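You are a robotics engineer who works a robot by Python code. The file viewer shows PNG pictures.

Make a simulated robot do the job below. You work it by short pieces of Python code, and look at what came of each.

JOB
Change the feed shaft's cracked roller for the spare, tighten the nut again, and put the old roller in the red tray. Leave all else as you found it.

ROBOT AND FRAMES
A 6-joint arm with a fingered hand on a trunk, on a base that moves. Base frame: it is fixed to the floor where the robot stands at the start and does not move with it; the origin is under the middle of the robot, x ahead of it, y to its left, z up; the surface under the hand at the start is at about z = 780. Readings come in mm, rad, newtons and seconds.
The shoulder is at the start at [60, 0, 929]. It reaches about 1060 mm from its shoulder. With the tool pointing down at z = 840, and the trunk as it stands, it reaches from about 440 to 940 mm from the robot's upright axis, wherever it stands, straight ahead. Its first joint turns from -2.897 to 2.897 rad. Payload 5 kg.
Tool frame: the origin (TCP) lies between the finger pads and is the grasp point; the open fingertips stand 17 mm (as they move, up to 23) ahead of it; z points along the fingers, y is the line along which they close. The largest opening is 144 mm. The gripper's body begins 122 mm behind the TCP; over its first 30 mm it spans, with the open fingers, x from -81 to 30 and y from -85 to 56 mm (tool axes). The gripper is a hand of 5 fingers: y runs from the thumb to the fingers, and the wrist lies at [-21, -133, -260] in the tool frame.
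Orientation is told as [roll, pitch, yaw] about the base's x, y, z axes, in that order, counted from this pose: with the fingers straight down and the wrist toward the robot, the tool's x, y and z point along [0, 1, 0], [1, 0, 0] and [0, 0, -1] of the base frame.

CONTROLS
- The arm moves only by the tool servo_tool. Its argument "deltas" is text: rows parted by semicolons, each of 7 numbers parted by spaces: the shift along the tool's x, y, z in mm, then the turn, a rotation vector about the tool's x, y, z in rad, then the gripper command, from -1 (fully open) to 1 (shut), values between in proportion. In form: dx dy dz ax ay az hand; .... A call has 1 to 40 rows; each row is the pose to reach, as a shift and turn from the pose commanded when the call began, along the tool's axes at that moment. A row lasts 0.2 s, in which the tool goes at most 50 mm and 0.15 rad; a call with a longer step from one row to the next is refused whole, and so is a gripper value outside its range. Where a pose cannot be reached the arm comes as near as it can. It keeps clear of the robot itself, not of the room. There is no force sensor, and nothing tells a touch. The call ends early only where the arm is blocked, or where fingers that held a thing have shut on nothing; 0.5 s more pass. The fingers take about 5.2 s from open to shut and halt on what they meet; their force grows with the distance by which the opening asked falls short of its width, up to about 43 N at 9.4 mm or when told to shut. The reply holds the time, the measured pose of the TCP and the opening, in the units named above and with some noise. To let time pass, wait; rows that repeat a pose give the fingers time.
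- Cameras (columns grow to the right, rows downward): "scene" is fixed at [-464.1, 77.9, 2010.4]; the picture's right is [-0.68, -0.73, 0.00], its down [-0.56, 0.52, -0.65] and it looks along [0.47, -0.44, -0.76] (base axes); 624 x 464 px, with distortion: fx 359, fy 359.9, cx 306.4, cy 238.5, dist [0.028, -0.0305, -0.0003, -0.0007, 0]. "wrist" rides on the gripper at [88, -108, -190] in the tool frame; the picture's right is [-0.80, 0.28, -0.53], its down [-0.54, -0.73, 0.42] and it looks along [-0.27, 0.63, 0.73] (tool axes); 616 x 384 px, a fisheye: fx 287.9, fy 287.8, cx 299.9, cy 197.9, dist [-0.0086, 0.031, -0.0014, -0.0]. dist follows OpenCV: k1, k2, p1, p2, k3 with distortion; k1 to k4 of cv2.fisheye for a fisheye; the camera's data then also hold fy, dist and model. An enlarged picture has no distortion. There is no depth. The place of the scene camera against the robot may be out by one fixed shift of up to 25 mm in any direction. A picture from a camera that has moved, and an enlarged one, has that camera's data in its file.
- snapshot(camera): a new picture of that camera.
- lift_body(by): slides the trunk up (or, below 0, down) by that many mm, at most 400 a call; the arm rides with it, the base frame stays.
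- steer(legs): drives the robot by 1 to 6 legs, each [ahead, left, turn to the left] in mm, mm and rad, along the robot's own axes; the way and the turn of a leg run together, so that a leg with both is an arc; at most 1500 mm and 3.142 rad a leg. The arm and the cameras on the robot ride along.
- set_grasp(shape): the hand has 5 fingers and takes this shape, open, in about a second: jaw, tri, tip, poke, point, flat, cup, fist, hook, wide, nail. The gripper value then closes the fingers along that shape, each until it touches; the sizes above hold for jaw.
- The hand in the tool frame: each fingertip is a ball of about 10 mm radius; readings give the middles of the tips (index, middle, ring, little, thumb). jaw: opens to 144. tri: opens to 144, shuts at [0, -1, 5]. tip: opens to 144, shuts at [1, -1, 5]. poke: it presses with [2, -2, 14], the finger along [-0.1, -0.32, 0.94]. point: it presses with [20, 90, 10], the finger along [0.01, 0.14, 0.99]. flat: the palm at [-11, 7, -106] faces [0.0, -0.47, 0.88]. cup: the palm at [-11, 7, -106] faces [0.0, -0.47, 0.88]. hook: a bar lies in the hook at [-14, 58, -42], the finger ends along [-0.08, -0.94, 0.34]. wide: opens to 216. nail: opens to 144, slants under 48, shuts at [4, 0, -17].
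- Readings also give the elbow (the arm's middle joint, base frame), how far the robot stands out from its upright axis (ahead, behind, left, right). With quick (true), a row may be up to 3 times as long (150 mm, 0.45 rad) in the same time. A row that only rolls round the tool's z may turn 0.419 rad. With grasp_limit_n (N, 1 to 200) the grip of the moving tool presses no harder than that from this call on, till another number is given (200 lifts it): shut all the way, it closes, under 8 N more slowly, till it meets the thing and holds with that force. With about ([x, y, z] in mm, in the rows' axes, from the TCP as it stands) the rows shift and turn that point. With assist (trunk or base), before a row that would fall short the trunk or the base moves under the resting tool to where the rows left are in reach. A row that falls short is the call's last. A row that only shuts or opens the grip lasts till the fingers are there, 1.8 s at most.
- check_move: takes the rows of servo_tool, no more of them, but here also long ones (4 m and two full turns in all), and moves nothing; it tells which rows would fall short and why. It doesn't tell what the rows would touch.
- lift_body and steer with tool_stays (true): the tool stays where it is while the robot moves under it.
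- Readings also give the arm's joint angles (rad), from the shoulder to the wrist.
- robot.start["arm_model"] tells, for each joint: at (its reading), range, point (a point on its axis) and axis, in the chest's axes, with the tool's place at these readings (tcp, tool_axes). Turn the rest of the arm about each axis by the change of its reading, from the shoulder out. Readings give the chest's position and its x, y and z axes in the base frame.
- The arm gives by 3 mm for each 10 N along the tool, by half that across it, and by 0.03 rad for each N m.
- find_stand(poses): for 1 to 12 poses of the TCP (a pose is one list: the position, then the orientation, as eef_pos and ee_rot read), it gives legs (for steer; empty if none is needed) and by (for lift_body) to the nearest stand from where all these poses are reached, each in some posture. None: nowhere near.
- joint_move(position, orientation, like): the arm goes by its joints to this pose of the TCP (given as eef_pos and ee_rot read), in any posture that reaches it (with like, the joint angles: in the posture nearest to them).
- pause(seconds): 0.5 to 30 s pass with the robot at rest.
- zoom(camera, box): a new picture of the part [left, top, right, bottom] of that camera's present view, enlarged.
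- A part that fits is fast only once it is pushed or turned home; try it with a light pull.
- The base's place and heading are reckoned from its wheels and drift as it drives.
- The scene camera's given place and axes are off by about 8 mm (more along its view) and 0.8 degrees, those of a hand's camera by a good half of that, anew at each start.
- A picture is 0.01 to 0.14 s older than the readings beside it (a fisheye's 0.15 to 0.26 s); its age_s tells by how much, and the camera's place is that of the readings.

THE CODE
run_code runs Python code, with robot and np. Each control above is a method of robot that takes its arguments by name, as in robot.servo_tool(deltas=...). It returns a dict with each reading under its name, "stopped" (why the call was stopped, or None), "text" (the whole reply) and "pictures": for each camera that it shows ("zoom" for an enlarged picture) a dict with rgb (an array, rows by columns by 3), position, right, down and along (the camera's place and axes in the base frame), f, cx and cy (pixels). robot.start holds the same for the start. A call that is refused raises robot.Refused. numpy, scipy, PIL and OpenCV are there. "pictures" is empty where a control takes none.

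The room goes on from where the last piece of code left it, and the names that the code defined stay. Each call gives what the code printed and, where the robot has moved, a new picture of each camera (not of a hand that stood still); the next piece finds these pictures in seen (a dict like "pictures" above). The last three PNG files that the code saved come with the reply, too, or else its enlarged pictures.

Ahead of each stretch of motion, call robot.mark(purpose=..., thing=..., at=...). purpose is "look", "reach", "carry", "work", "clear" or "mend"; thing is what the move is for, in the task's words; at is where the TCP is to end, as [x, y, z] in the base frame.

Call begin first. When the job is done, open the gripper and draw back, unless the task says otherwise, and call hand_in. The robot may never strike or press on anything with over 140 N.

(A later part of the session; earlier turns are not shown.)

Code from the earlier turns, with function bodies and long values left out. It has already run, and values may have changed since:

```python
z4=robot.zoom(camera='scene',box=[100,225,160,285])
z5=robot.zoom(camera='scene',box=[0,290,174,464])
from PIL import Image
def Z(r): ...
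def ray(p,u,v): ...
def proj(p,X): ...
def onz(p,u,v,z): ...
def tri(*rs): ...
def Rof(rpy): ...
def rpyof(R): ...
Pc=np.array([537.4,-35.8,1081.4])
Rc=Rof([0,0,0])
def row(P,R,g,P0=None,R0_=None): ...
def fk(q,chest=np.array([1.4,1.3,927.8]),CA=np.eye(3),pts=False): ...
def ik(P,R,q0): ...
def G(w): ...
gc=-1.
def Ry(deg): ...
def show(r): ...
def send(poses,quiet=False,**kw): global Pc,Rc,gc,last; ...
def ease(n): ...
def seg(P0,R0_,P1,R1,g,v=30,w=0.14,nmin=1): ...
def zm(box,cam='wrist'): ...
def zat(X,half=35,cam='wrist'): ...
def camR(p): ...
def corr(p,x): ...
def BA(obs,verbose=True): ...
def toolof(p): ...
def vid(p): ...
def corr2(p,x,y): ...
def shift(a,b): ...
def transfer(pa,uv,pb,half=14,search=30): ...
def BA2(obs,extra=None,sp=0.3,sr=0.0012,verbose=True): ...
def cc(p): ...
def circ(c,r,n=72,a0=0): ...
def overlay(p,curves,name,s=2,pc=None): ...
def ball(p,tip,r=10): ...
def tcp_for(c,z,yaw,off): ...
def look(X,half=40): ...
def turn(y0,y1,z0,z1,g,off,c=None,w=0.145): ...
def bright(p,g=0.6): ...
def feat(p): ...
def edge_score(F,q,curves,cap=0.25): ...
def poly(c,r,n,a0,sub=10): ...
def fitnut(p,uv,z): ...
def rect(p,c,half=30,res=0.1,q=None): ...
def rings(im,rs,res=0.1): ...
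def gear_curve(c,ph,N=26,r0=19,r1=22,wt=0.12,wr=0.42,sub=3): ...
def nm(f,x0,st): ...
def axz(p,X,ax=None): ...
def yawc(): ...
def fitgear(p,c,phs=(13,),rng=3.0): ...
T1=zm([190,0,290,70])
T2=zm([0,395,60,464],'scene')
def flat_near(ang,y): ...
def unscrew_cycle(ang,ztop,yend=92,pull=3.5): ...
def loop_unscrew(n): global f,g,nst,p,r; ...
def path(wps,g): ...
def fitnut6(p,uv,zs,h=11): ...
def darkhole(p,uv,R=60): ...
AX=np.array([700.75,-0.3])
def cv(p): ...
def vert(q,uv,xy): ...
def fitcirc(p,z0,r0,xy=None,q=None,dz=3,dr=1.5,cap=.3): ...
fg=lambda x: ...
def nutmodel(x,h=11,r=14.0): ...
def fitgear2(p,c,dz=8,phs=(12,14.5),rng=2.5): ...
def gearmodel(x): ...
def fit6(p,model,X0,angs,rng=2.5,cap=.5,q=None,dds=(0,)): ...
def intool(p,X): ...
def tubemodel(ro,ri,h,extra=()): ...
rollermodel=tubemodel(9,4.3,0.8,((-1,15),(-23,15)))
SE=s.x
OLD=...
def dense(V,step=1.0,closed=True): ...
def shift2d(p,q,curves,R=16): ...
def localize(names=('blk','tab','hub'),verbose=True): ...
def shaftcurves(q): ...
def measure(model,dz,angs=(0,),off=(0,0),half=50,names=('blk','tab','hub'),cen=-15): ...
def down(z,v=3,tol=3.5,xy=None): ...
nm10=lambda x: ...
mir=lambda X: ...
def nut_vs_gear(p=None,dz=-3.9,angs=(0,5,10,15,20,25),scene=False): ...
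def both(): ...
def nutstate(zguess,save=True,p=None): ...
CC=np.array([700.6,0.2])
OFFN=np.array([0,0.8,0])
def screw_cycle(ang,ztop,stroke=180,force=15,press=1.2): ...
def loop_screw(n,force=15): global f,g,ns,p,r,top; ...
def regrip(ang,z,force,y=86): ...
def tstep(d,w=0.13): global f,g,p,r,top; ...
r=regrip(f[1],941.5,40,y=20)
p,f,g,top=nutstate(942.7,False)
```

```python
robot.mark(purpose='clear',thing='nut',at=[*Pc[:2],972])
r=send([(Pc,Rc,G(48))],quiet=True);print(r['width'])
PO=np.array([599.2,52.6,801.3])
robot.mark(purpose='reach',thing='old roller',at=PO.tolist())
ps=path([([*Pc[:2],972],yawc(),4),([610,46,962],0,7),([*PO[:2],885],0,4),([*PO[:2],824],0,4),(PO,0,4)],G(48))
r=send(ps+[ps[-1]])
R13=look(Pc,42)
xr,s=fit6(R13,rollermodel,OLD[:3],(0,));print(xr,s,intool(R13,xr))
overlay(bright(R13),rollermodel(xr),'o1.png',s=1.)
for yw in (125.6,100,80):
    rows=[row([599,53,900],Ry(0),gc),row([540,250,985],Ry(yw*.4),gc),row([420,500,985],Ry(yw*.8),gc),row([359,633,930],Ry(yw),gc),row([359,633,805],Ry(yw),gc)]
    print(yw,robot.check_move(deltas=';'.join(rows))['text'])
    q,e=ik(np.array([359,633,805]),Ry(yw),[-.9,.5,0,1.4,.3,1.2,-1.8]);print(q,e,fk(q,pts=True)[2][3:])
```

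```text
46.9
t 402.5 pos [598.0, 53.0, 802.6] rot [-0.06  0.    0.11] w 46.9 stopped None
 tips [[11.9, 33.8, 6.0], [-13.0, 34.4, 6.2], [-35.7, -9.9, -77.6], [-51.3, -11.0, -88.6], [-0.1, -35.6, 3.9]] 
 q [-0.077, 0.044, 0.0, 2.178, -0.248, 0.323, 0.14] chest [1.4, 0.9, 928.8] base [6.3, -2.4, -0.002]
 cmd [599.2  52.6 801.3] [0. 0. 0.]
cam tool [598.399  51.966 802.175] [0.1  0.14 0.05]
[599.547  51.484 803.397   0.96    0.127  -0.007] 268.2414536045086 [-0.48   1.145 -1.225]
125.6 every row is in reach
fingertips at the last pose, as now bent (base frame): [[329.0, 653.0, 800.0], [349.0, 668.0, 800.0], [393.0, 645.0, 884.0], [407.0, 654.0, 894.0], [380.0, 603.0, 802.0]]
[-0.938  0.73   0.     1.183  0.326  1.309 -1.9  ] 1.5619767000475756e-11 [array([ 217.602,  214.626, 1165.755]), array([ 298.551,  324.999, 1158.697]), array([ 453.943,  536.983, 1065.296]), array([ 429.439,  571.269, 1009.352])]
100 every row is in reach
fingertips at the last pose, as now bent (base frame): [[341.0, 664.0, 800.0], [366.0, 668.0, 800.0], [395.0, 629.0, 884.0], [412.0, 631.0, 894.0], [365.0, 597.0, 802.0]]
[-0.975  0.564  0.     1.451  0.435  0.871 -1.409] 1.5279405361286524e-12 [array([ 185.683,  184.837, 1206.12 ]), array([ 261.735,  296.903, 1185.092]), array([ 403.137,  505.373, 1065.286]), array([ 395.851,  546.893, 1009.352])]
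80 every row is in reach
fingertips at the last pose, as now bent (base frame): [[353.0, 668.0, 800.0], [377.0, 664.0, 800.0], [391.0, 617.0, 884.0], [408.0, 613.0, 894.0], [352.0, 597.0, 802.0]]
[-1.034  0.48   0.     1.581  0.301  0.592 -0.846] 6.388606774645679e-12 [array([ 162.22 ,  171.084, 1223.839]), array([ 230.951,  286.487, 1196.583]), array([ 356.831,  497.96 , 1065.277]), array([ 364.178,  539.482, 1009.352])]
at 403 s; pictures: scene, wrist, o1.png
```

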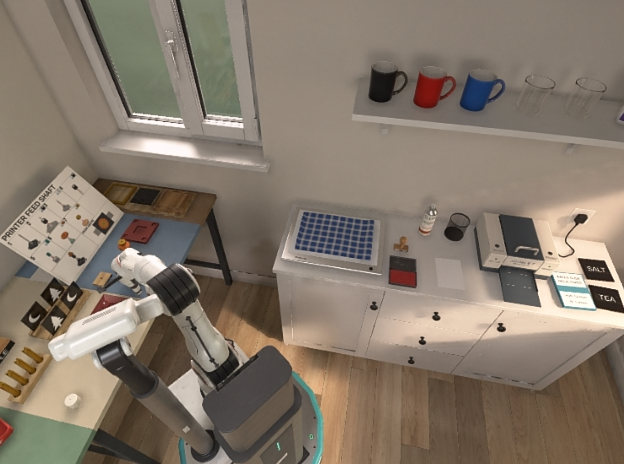

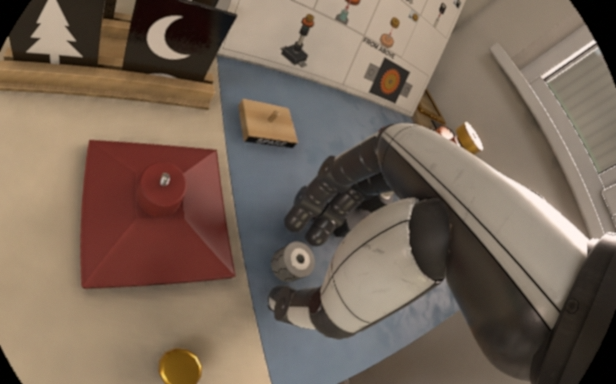

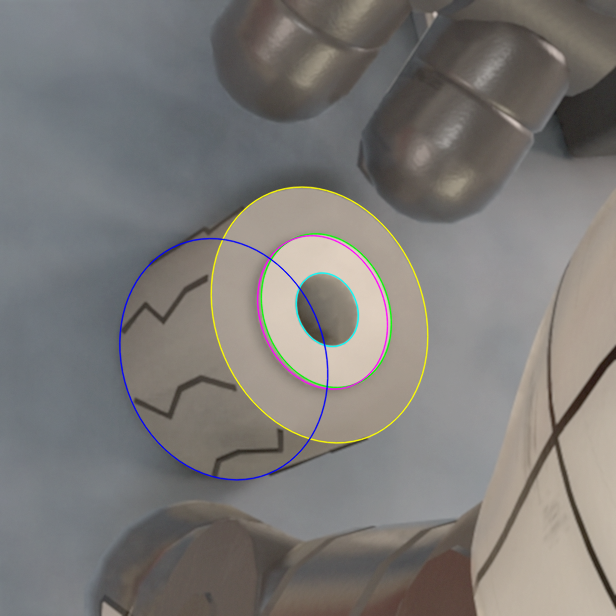

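```python
r=send([(Pc,Rc,1.0)],grasp_limit_n=12)
if 16<r['width']<27:
    robot.mark(purpose='carry',thing='old roller',at=[359,633,805])
    ps=path([([597,53,860],0,4),([540,150,950],15,6),([415,430,960],80,11),([357,635,915],125,10)],1.0)
    r=send(ps+[ps[-1]]*2)
    T3=look([359,633,800],75);Image.fromarray(T3['rgb']).resize((1232,1232),Image.BICUBIC).save('o1.png')
    T4=zat([*AX,880],25,'scene');Image.fromarray(T4['rgb']).resize((1248,916),Image.BICUBIC).save('o2.png')
```

```text
t 404.2 pos [598.2, 53.0, 801.2] rot [-0.06  0.    0.11] w 18.7 stopped None
 tips [[12.8, 17.7, 6.4], [-11.8, 19.7, 5.4], [-35.0, -9.9, -85.3], [-50.3, -9.2, -94.0], [0.0, -22.3, 4.1]] 
 q [-0.077, 0.044, 0.0, 2.178, -0.246, 0.319, 0.14] chest [1.4, 0.9, 928.8] base [6.3, -2.4, -0.002]
 cmd [599.2  52.6 801.3] [0. 0. 0.]
t 411.4 pos [357.8, 635.2, 914.6] rot [  0.11   0.11 124.62] w 18.3 stopped None
 tips [[12.8, 17.7, 6.4], [-11.9, 20.5, 4.2], [-36.5, -5.3, -92.8], [-53.1, -7.0, -99.9], [0.6, -22.0, 4.5]] 
 q [-0.942, 0.674, 0.0, 1.004, 0.185, 1.529, -1.81] chest [0.2, 1.5, 929.8] base [6.3, -2.4, -0.002]
 cmd [357. 635. 915.] [  0.   0. 125.]
cam tool [358.902 636.109 912.756] [  0.15   0.11 124.68]
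at 411 s; pictures: scene, wrist, o1.png, o2.png
```

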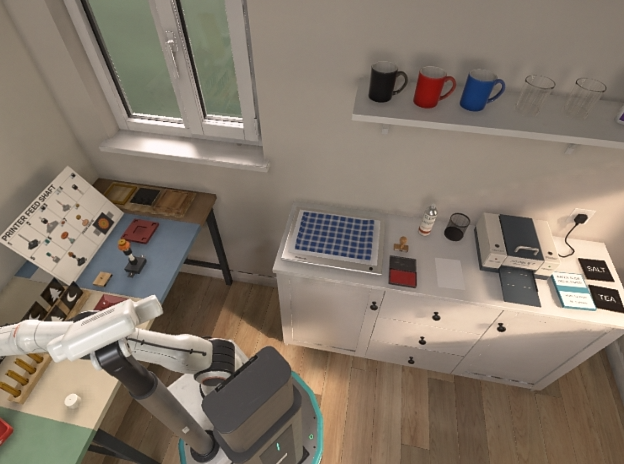

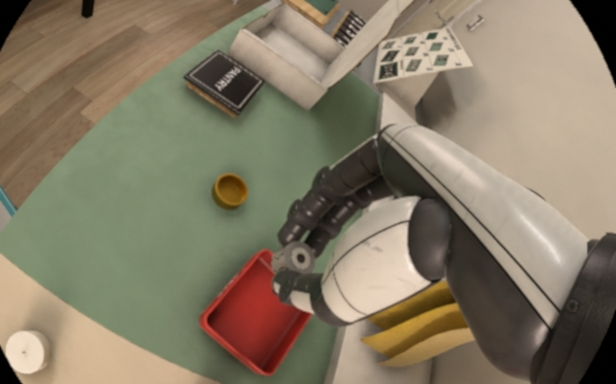

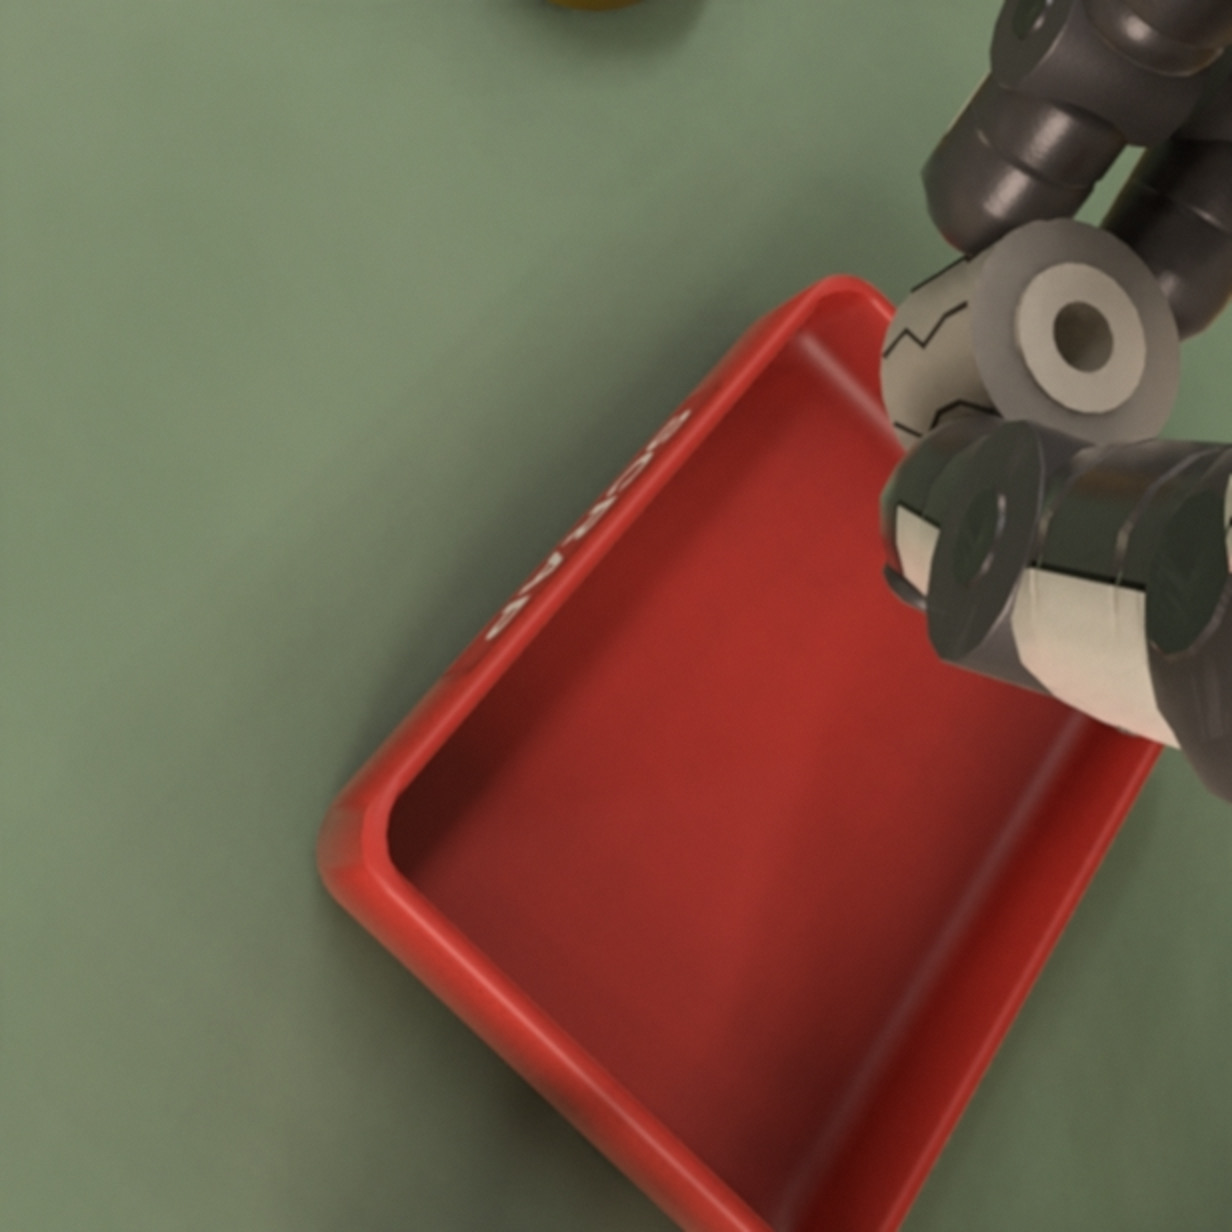

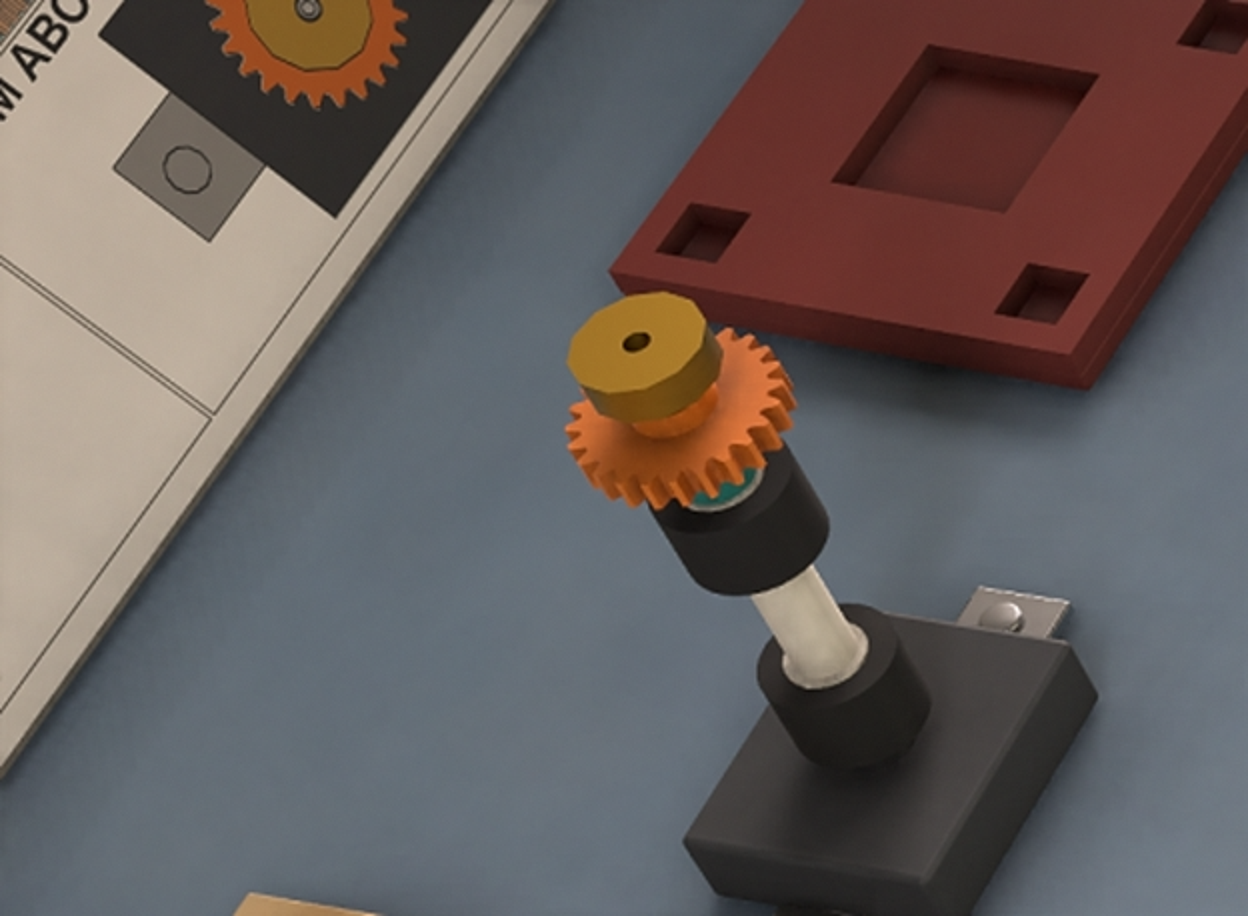

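```python
q=cc(T3);qw=cc(T1);qs=corr(T2,SE);W=cc(seen['wrist'])
print('rim corner',tri(ray(q,374/2,845/2),ray(qw,271,99)),tri(ray(q,374/2,845/2),ray(qs,174,212)))
print('bottom',onz(q,318/2,862/2,781), vert(q,(362/2,845/2),onz(q,318/2,862/2,781)))
for zz in (808,812,816):
    C=[onz(q,374/2,845/2,zz),onz(q,843/2,283/2,zz),onz(W,266,373,zz)];e=[onz(q,420/2,760/2,zz),onz(q,790/2,325/2,zz)]
    d=e[1]-e[0];print(zz,C,'centre',(C[1]+C[2])/2,np.linalg.norm(C[1]-C[0]),np.linalg.norm(C[2]-C[0]),np.degrees(np.arctan2(d[1],d[0])))
print('yellow things',[onz(W,u,v,z) for u,v,z in [(360,341,790),(378,364,790),(360,341,850)]],'grey edge',onz(W,326,378,781),onz(W,338,330,781))
xr,s=fit6(look(Pc,42),rollermodel,toolof(T3)[0]+[0,0,2],(0,));print(xr,s,intool(T3,xr))
```

```text
rim corner (array([363.262, 564.529, 813.416]), [10.39, 10.39]) (array([372.599, 567.295, 816.826]), [1.35, 1.35])
bottom [373.374 569.916 781.   ] (array([372.956, 570.074, 805.066]), [0.45, 0.45])
808 [array([373.143, 570.847, 808.   ]), array([336.179, 676.78 , 808.   ]), array([455.555, 598.102, 808.   ])] centre [395.867 637.441 808.   ] 112.19664138335071 86.80168626248336 109.01995948767295
812 [array([372.76 , 569.848, 812.   ]), array([336.297, 674.343, 812.   ]), array([454.054, 596.733, 812.   ])] centre [395.176 635.538 812.   ] 110.67445549473187 85.6240369112375 109.01995948767296
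816 [array([372.377, 568.848, 816.   ]), array([336.416, 671.907, 816.   ]), array([452.553, 595.364, 816.   ])] centre [394.484 633.635 816.   ] 109.15226960611312 84.44638755999168 109.0199594876729
yellow things [array([517.88 , 747.726, 790.   ]), array([570.06, 755.25, 790.  ]), array([484.708, 699.672, 850.   ])] grey edge [526.082 672.978 781.   ] [484.089 730.535 781.   ]
cam tool [358.902 636.109 912.756] [  0.15   0.11 124.68]
[358.352 636.765 915.818   0.909  -0.833  -0.63 ] 235.8802411506962 [ 0.087  0.847 -3.064]
at 411 s; pictures: 466_zoom.png
```

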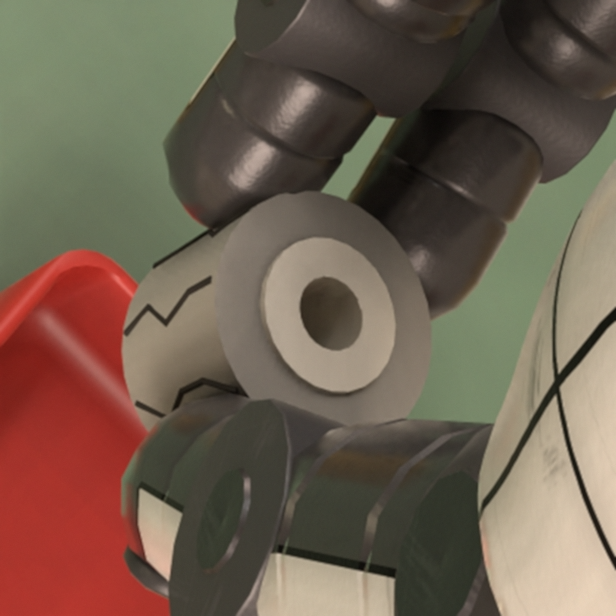

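```python
Y1=zm([320,265,480,384])
import glob,os
fs=sorted(glob.glob('*wrist*.png'));print(len(fs),fs[-3:]);
for fn in fs:
    im=Image.open(fn)
    if im.info: last_info=(fn,im.info)
print(last_info)
```

```text
0 []
Traceback (most recent call last):
  File "code85", line 8, in <module>
    print(last_info)
          ^^^^^^^^^
NameError: name 'last_info' is not defined
at 411 s; pictures: 467_zoom.png
```

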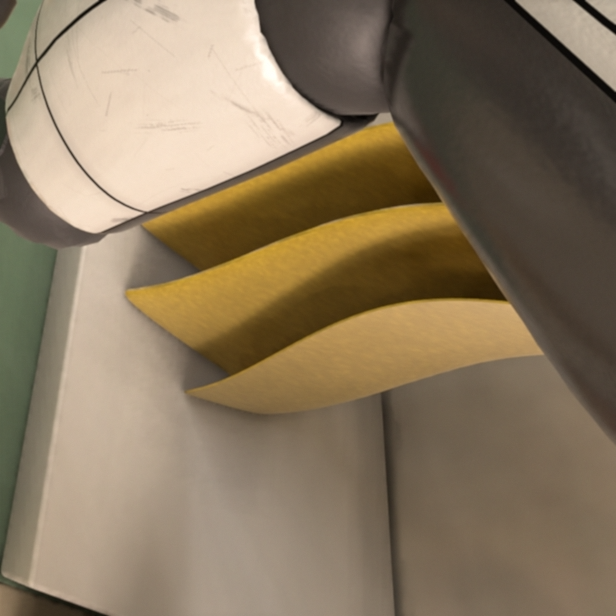

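```python
qy=cc(Y1)
o1,d1=ray(qw,494,0);_,d2=ray(qw,615,385);n1=np.cross(d1,d2)
sill=[]
for uv in ((3,570),(57,255)):
    o2,d=ray(qy,*uv);sill.append(o2+d*((o1-o2)@n1)/(d@n1))
print(sill)
nrm=np.array([.809,.588]);TC=np.array([393.,635.])
corner=TC+(Ry(109)@[-82,60,0])[:2];print('clearance',(sill[0][:2]-corner)@nrm)
```

```text
[array([580.723, 656.771, 736.34 ]), array([506.708, 770.854, 726.877])]
clearance 68.69320344043996
at 411 s; pictures: none, as the robot has not moved
```

```python
robot.mark(purpose='carry',thing='old roller',at=[*TC,804.5])
ps=path([([*TC,868],109,6),([*TC,816],109,5),([*TC,804.5],109,4)],1.0)
r=send(ps+[ps[-1]])
R14=look(Pc,80);Image.fromarray(bright(R14,.8)['rgb']).resize((924,924),Image.BICUBIC).save('o1.png')
```

```text
t 414.7 pos [392.2, 634.7, 805.0] rot [  0.06  -0.06 108.86] w 17.9 stopped None
 tips [[12.9, 17.1, 6.2], [-11.9, 20.5, 4.2], [-36.5, -5.3, -92.8], [-53.1, -7.0, -99.9], [0.0, -21.8, 4.8]] 
 q [-0.915, 0.674, 0.0, 1.272, 0.389, 1.082, -1.625] chest [0.3, 1.4, 929.8] base [6.3, -2.4, -0.002]
 cmd [393.  635.  804.5] [  0.   0. 109.]
cam tool [392.348 634.096 805.631] [  0.07  -0.07 108.83]
at 415 s; pictures: scene, wrist, o1.png
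```

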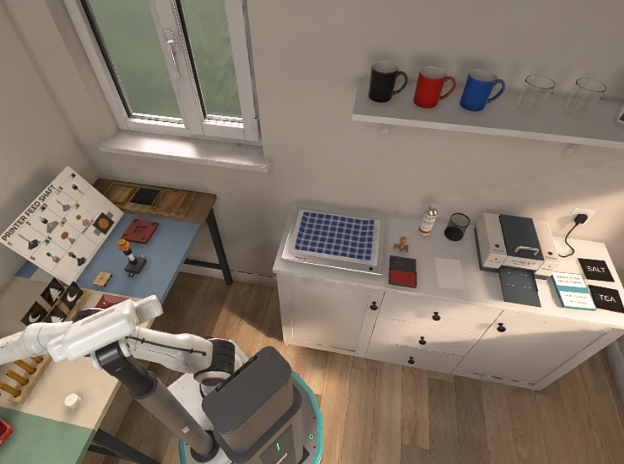

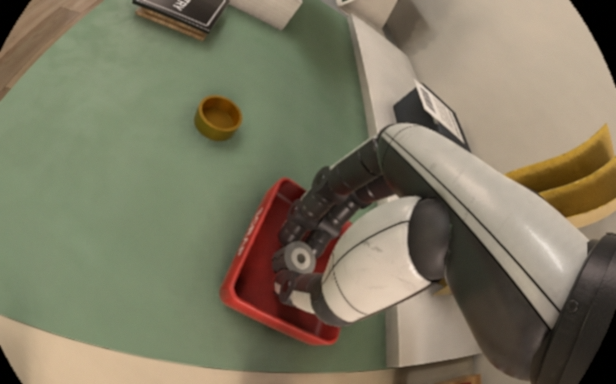

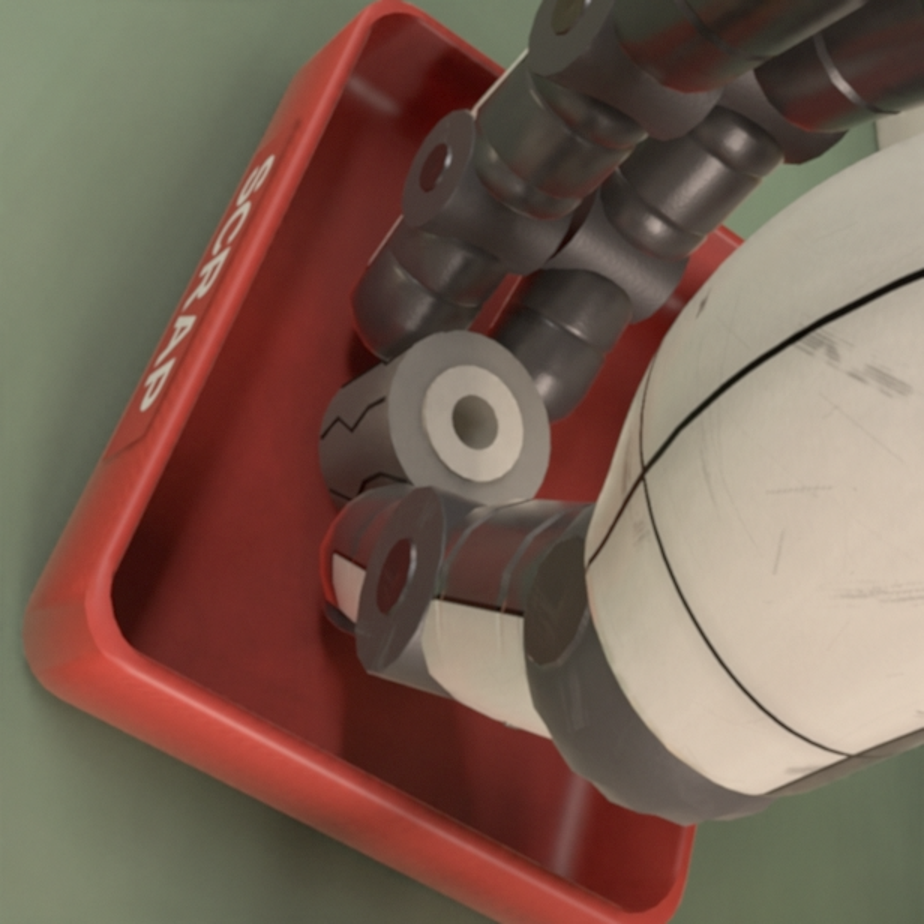

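```python
robot.mark(purpose='clear',thing='old roller',at=[375,610,985])
r=send([(Pc,Rc,G(38))],quiet=True);print(r['width'])
ps=path([([*TC,850],109,4),([375,610,985],109,7)],lambda t:G(38) if t<5 else G(80))
r=send(ps)
R15=look([*TC,795],60);Image.fromarray(bright(R15,.8)['rgb']).resize((924,924),Image.BICUBIC).save('o1.png')
a=Z(z4);b=zm([100,225,160,285],'scene');c=Z(z5);d=zm([0,290,174,464],'scene')
Image.fromarray(np.vstack([np.hstack([a['rgb'],b['rgb']]),np.hstack([c['rgb'],d['rgb']])])).save('o2.png')
```

```text
35.0
t 419.1 pos [375.3, 609.3, 986.2] rot [  0.06  -0.06 108.86] w 75.2 stopped None
 tips [[12.1, 49.4, 5.2], [-11.7, 50.0, 6.0], [-35.0, -10.5, -78.5], [-52.5, -11.0, -87.3], [0.1, -51.8, 4.4]] 
 q [-0.911, 0.503, 0.0, 1.096, 0.157, 1.431, -1.515] chest [0.2, 1.4, 929.8] base [6.3, -2.4, -0.002]
 cmd [375. 610. 985.] [  0.   0. 109.]
cam tool [375.917 608.317 984.787] [  0.02   0.1  108.96]
at 419 s; pictures: scene, wrist, o1.png, o2.png
```

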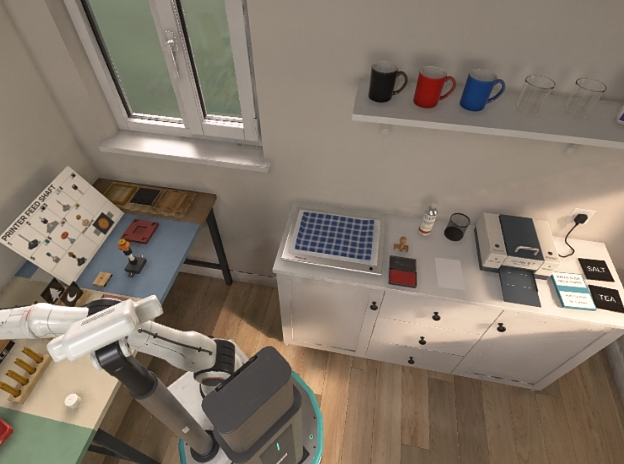

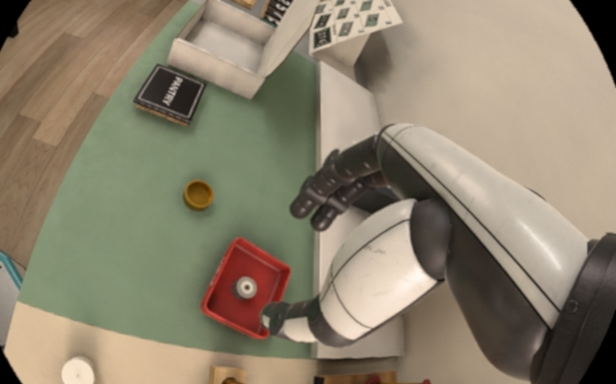

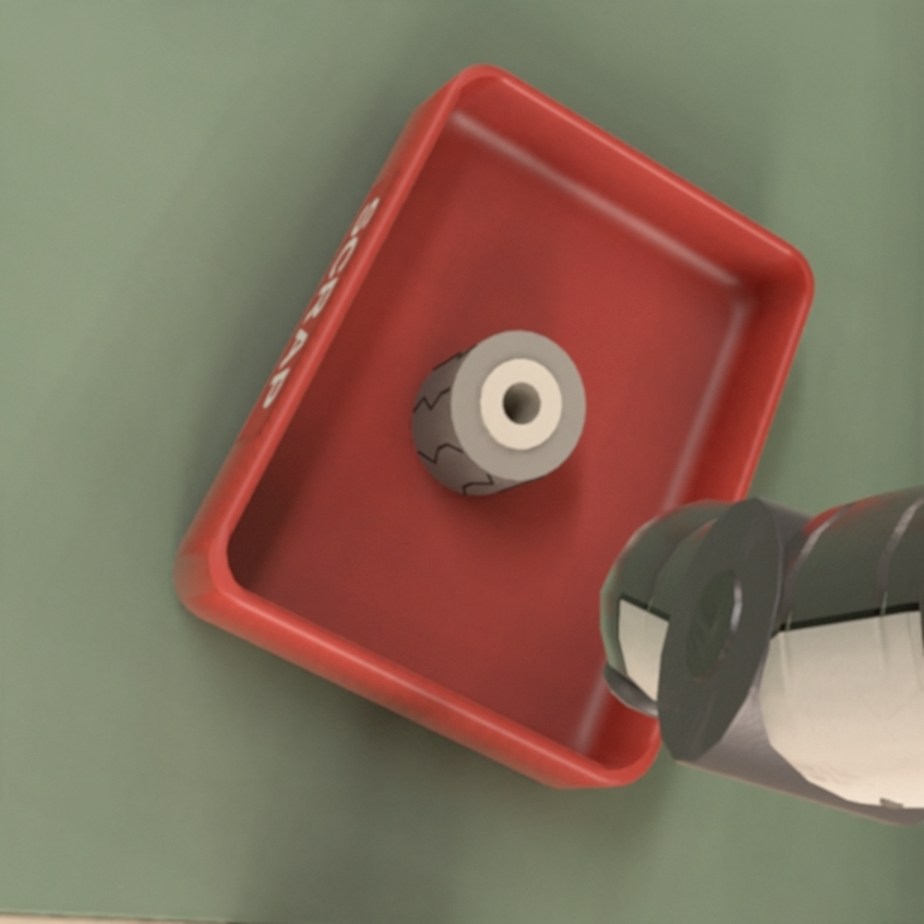

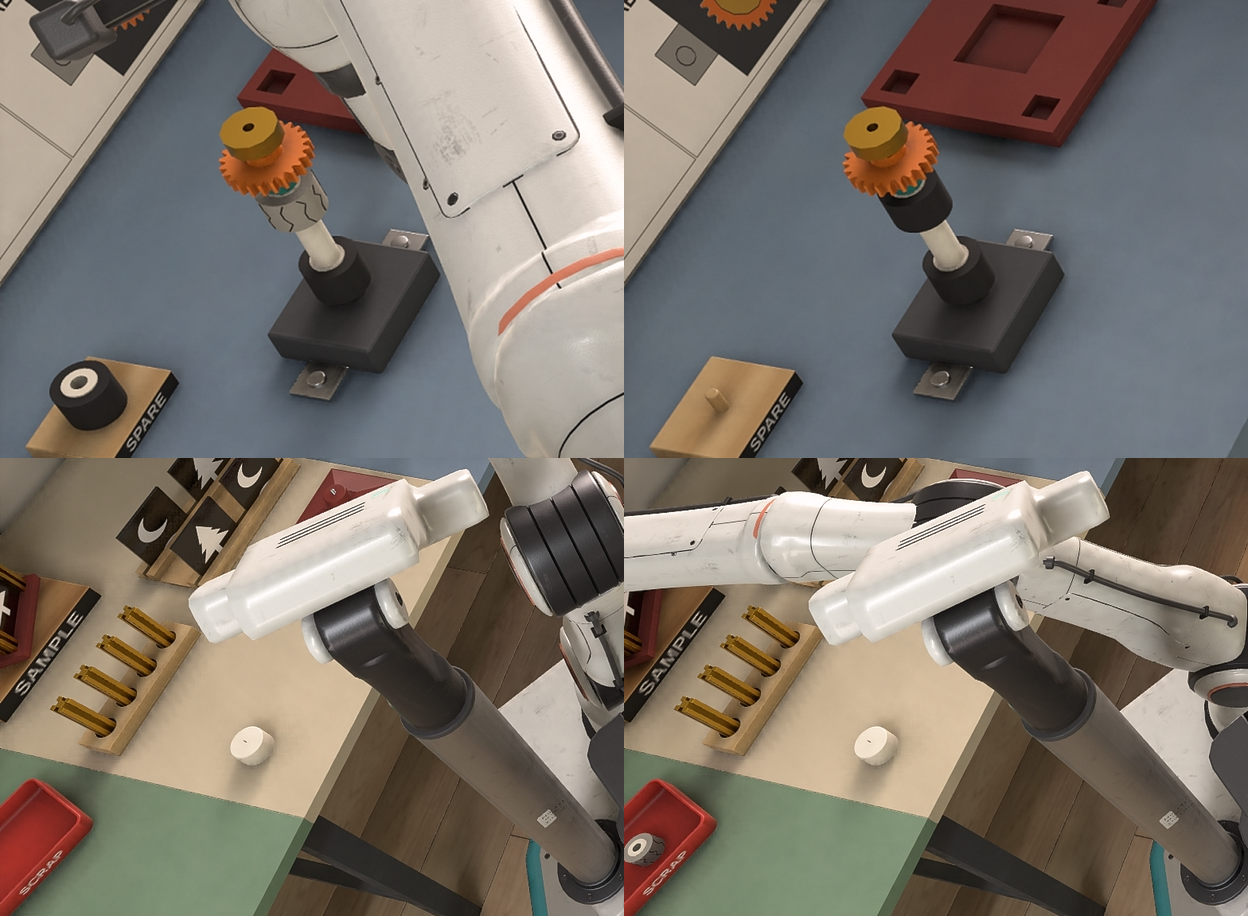

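Request:
hand_in()

```text
Handed in.
```

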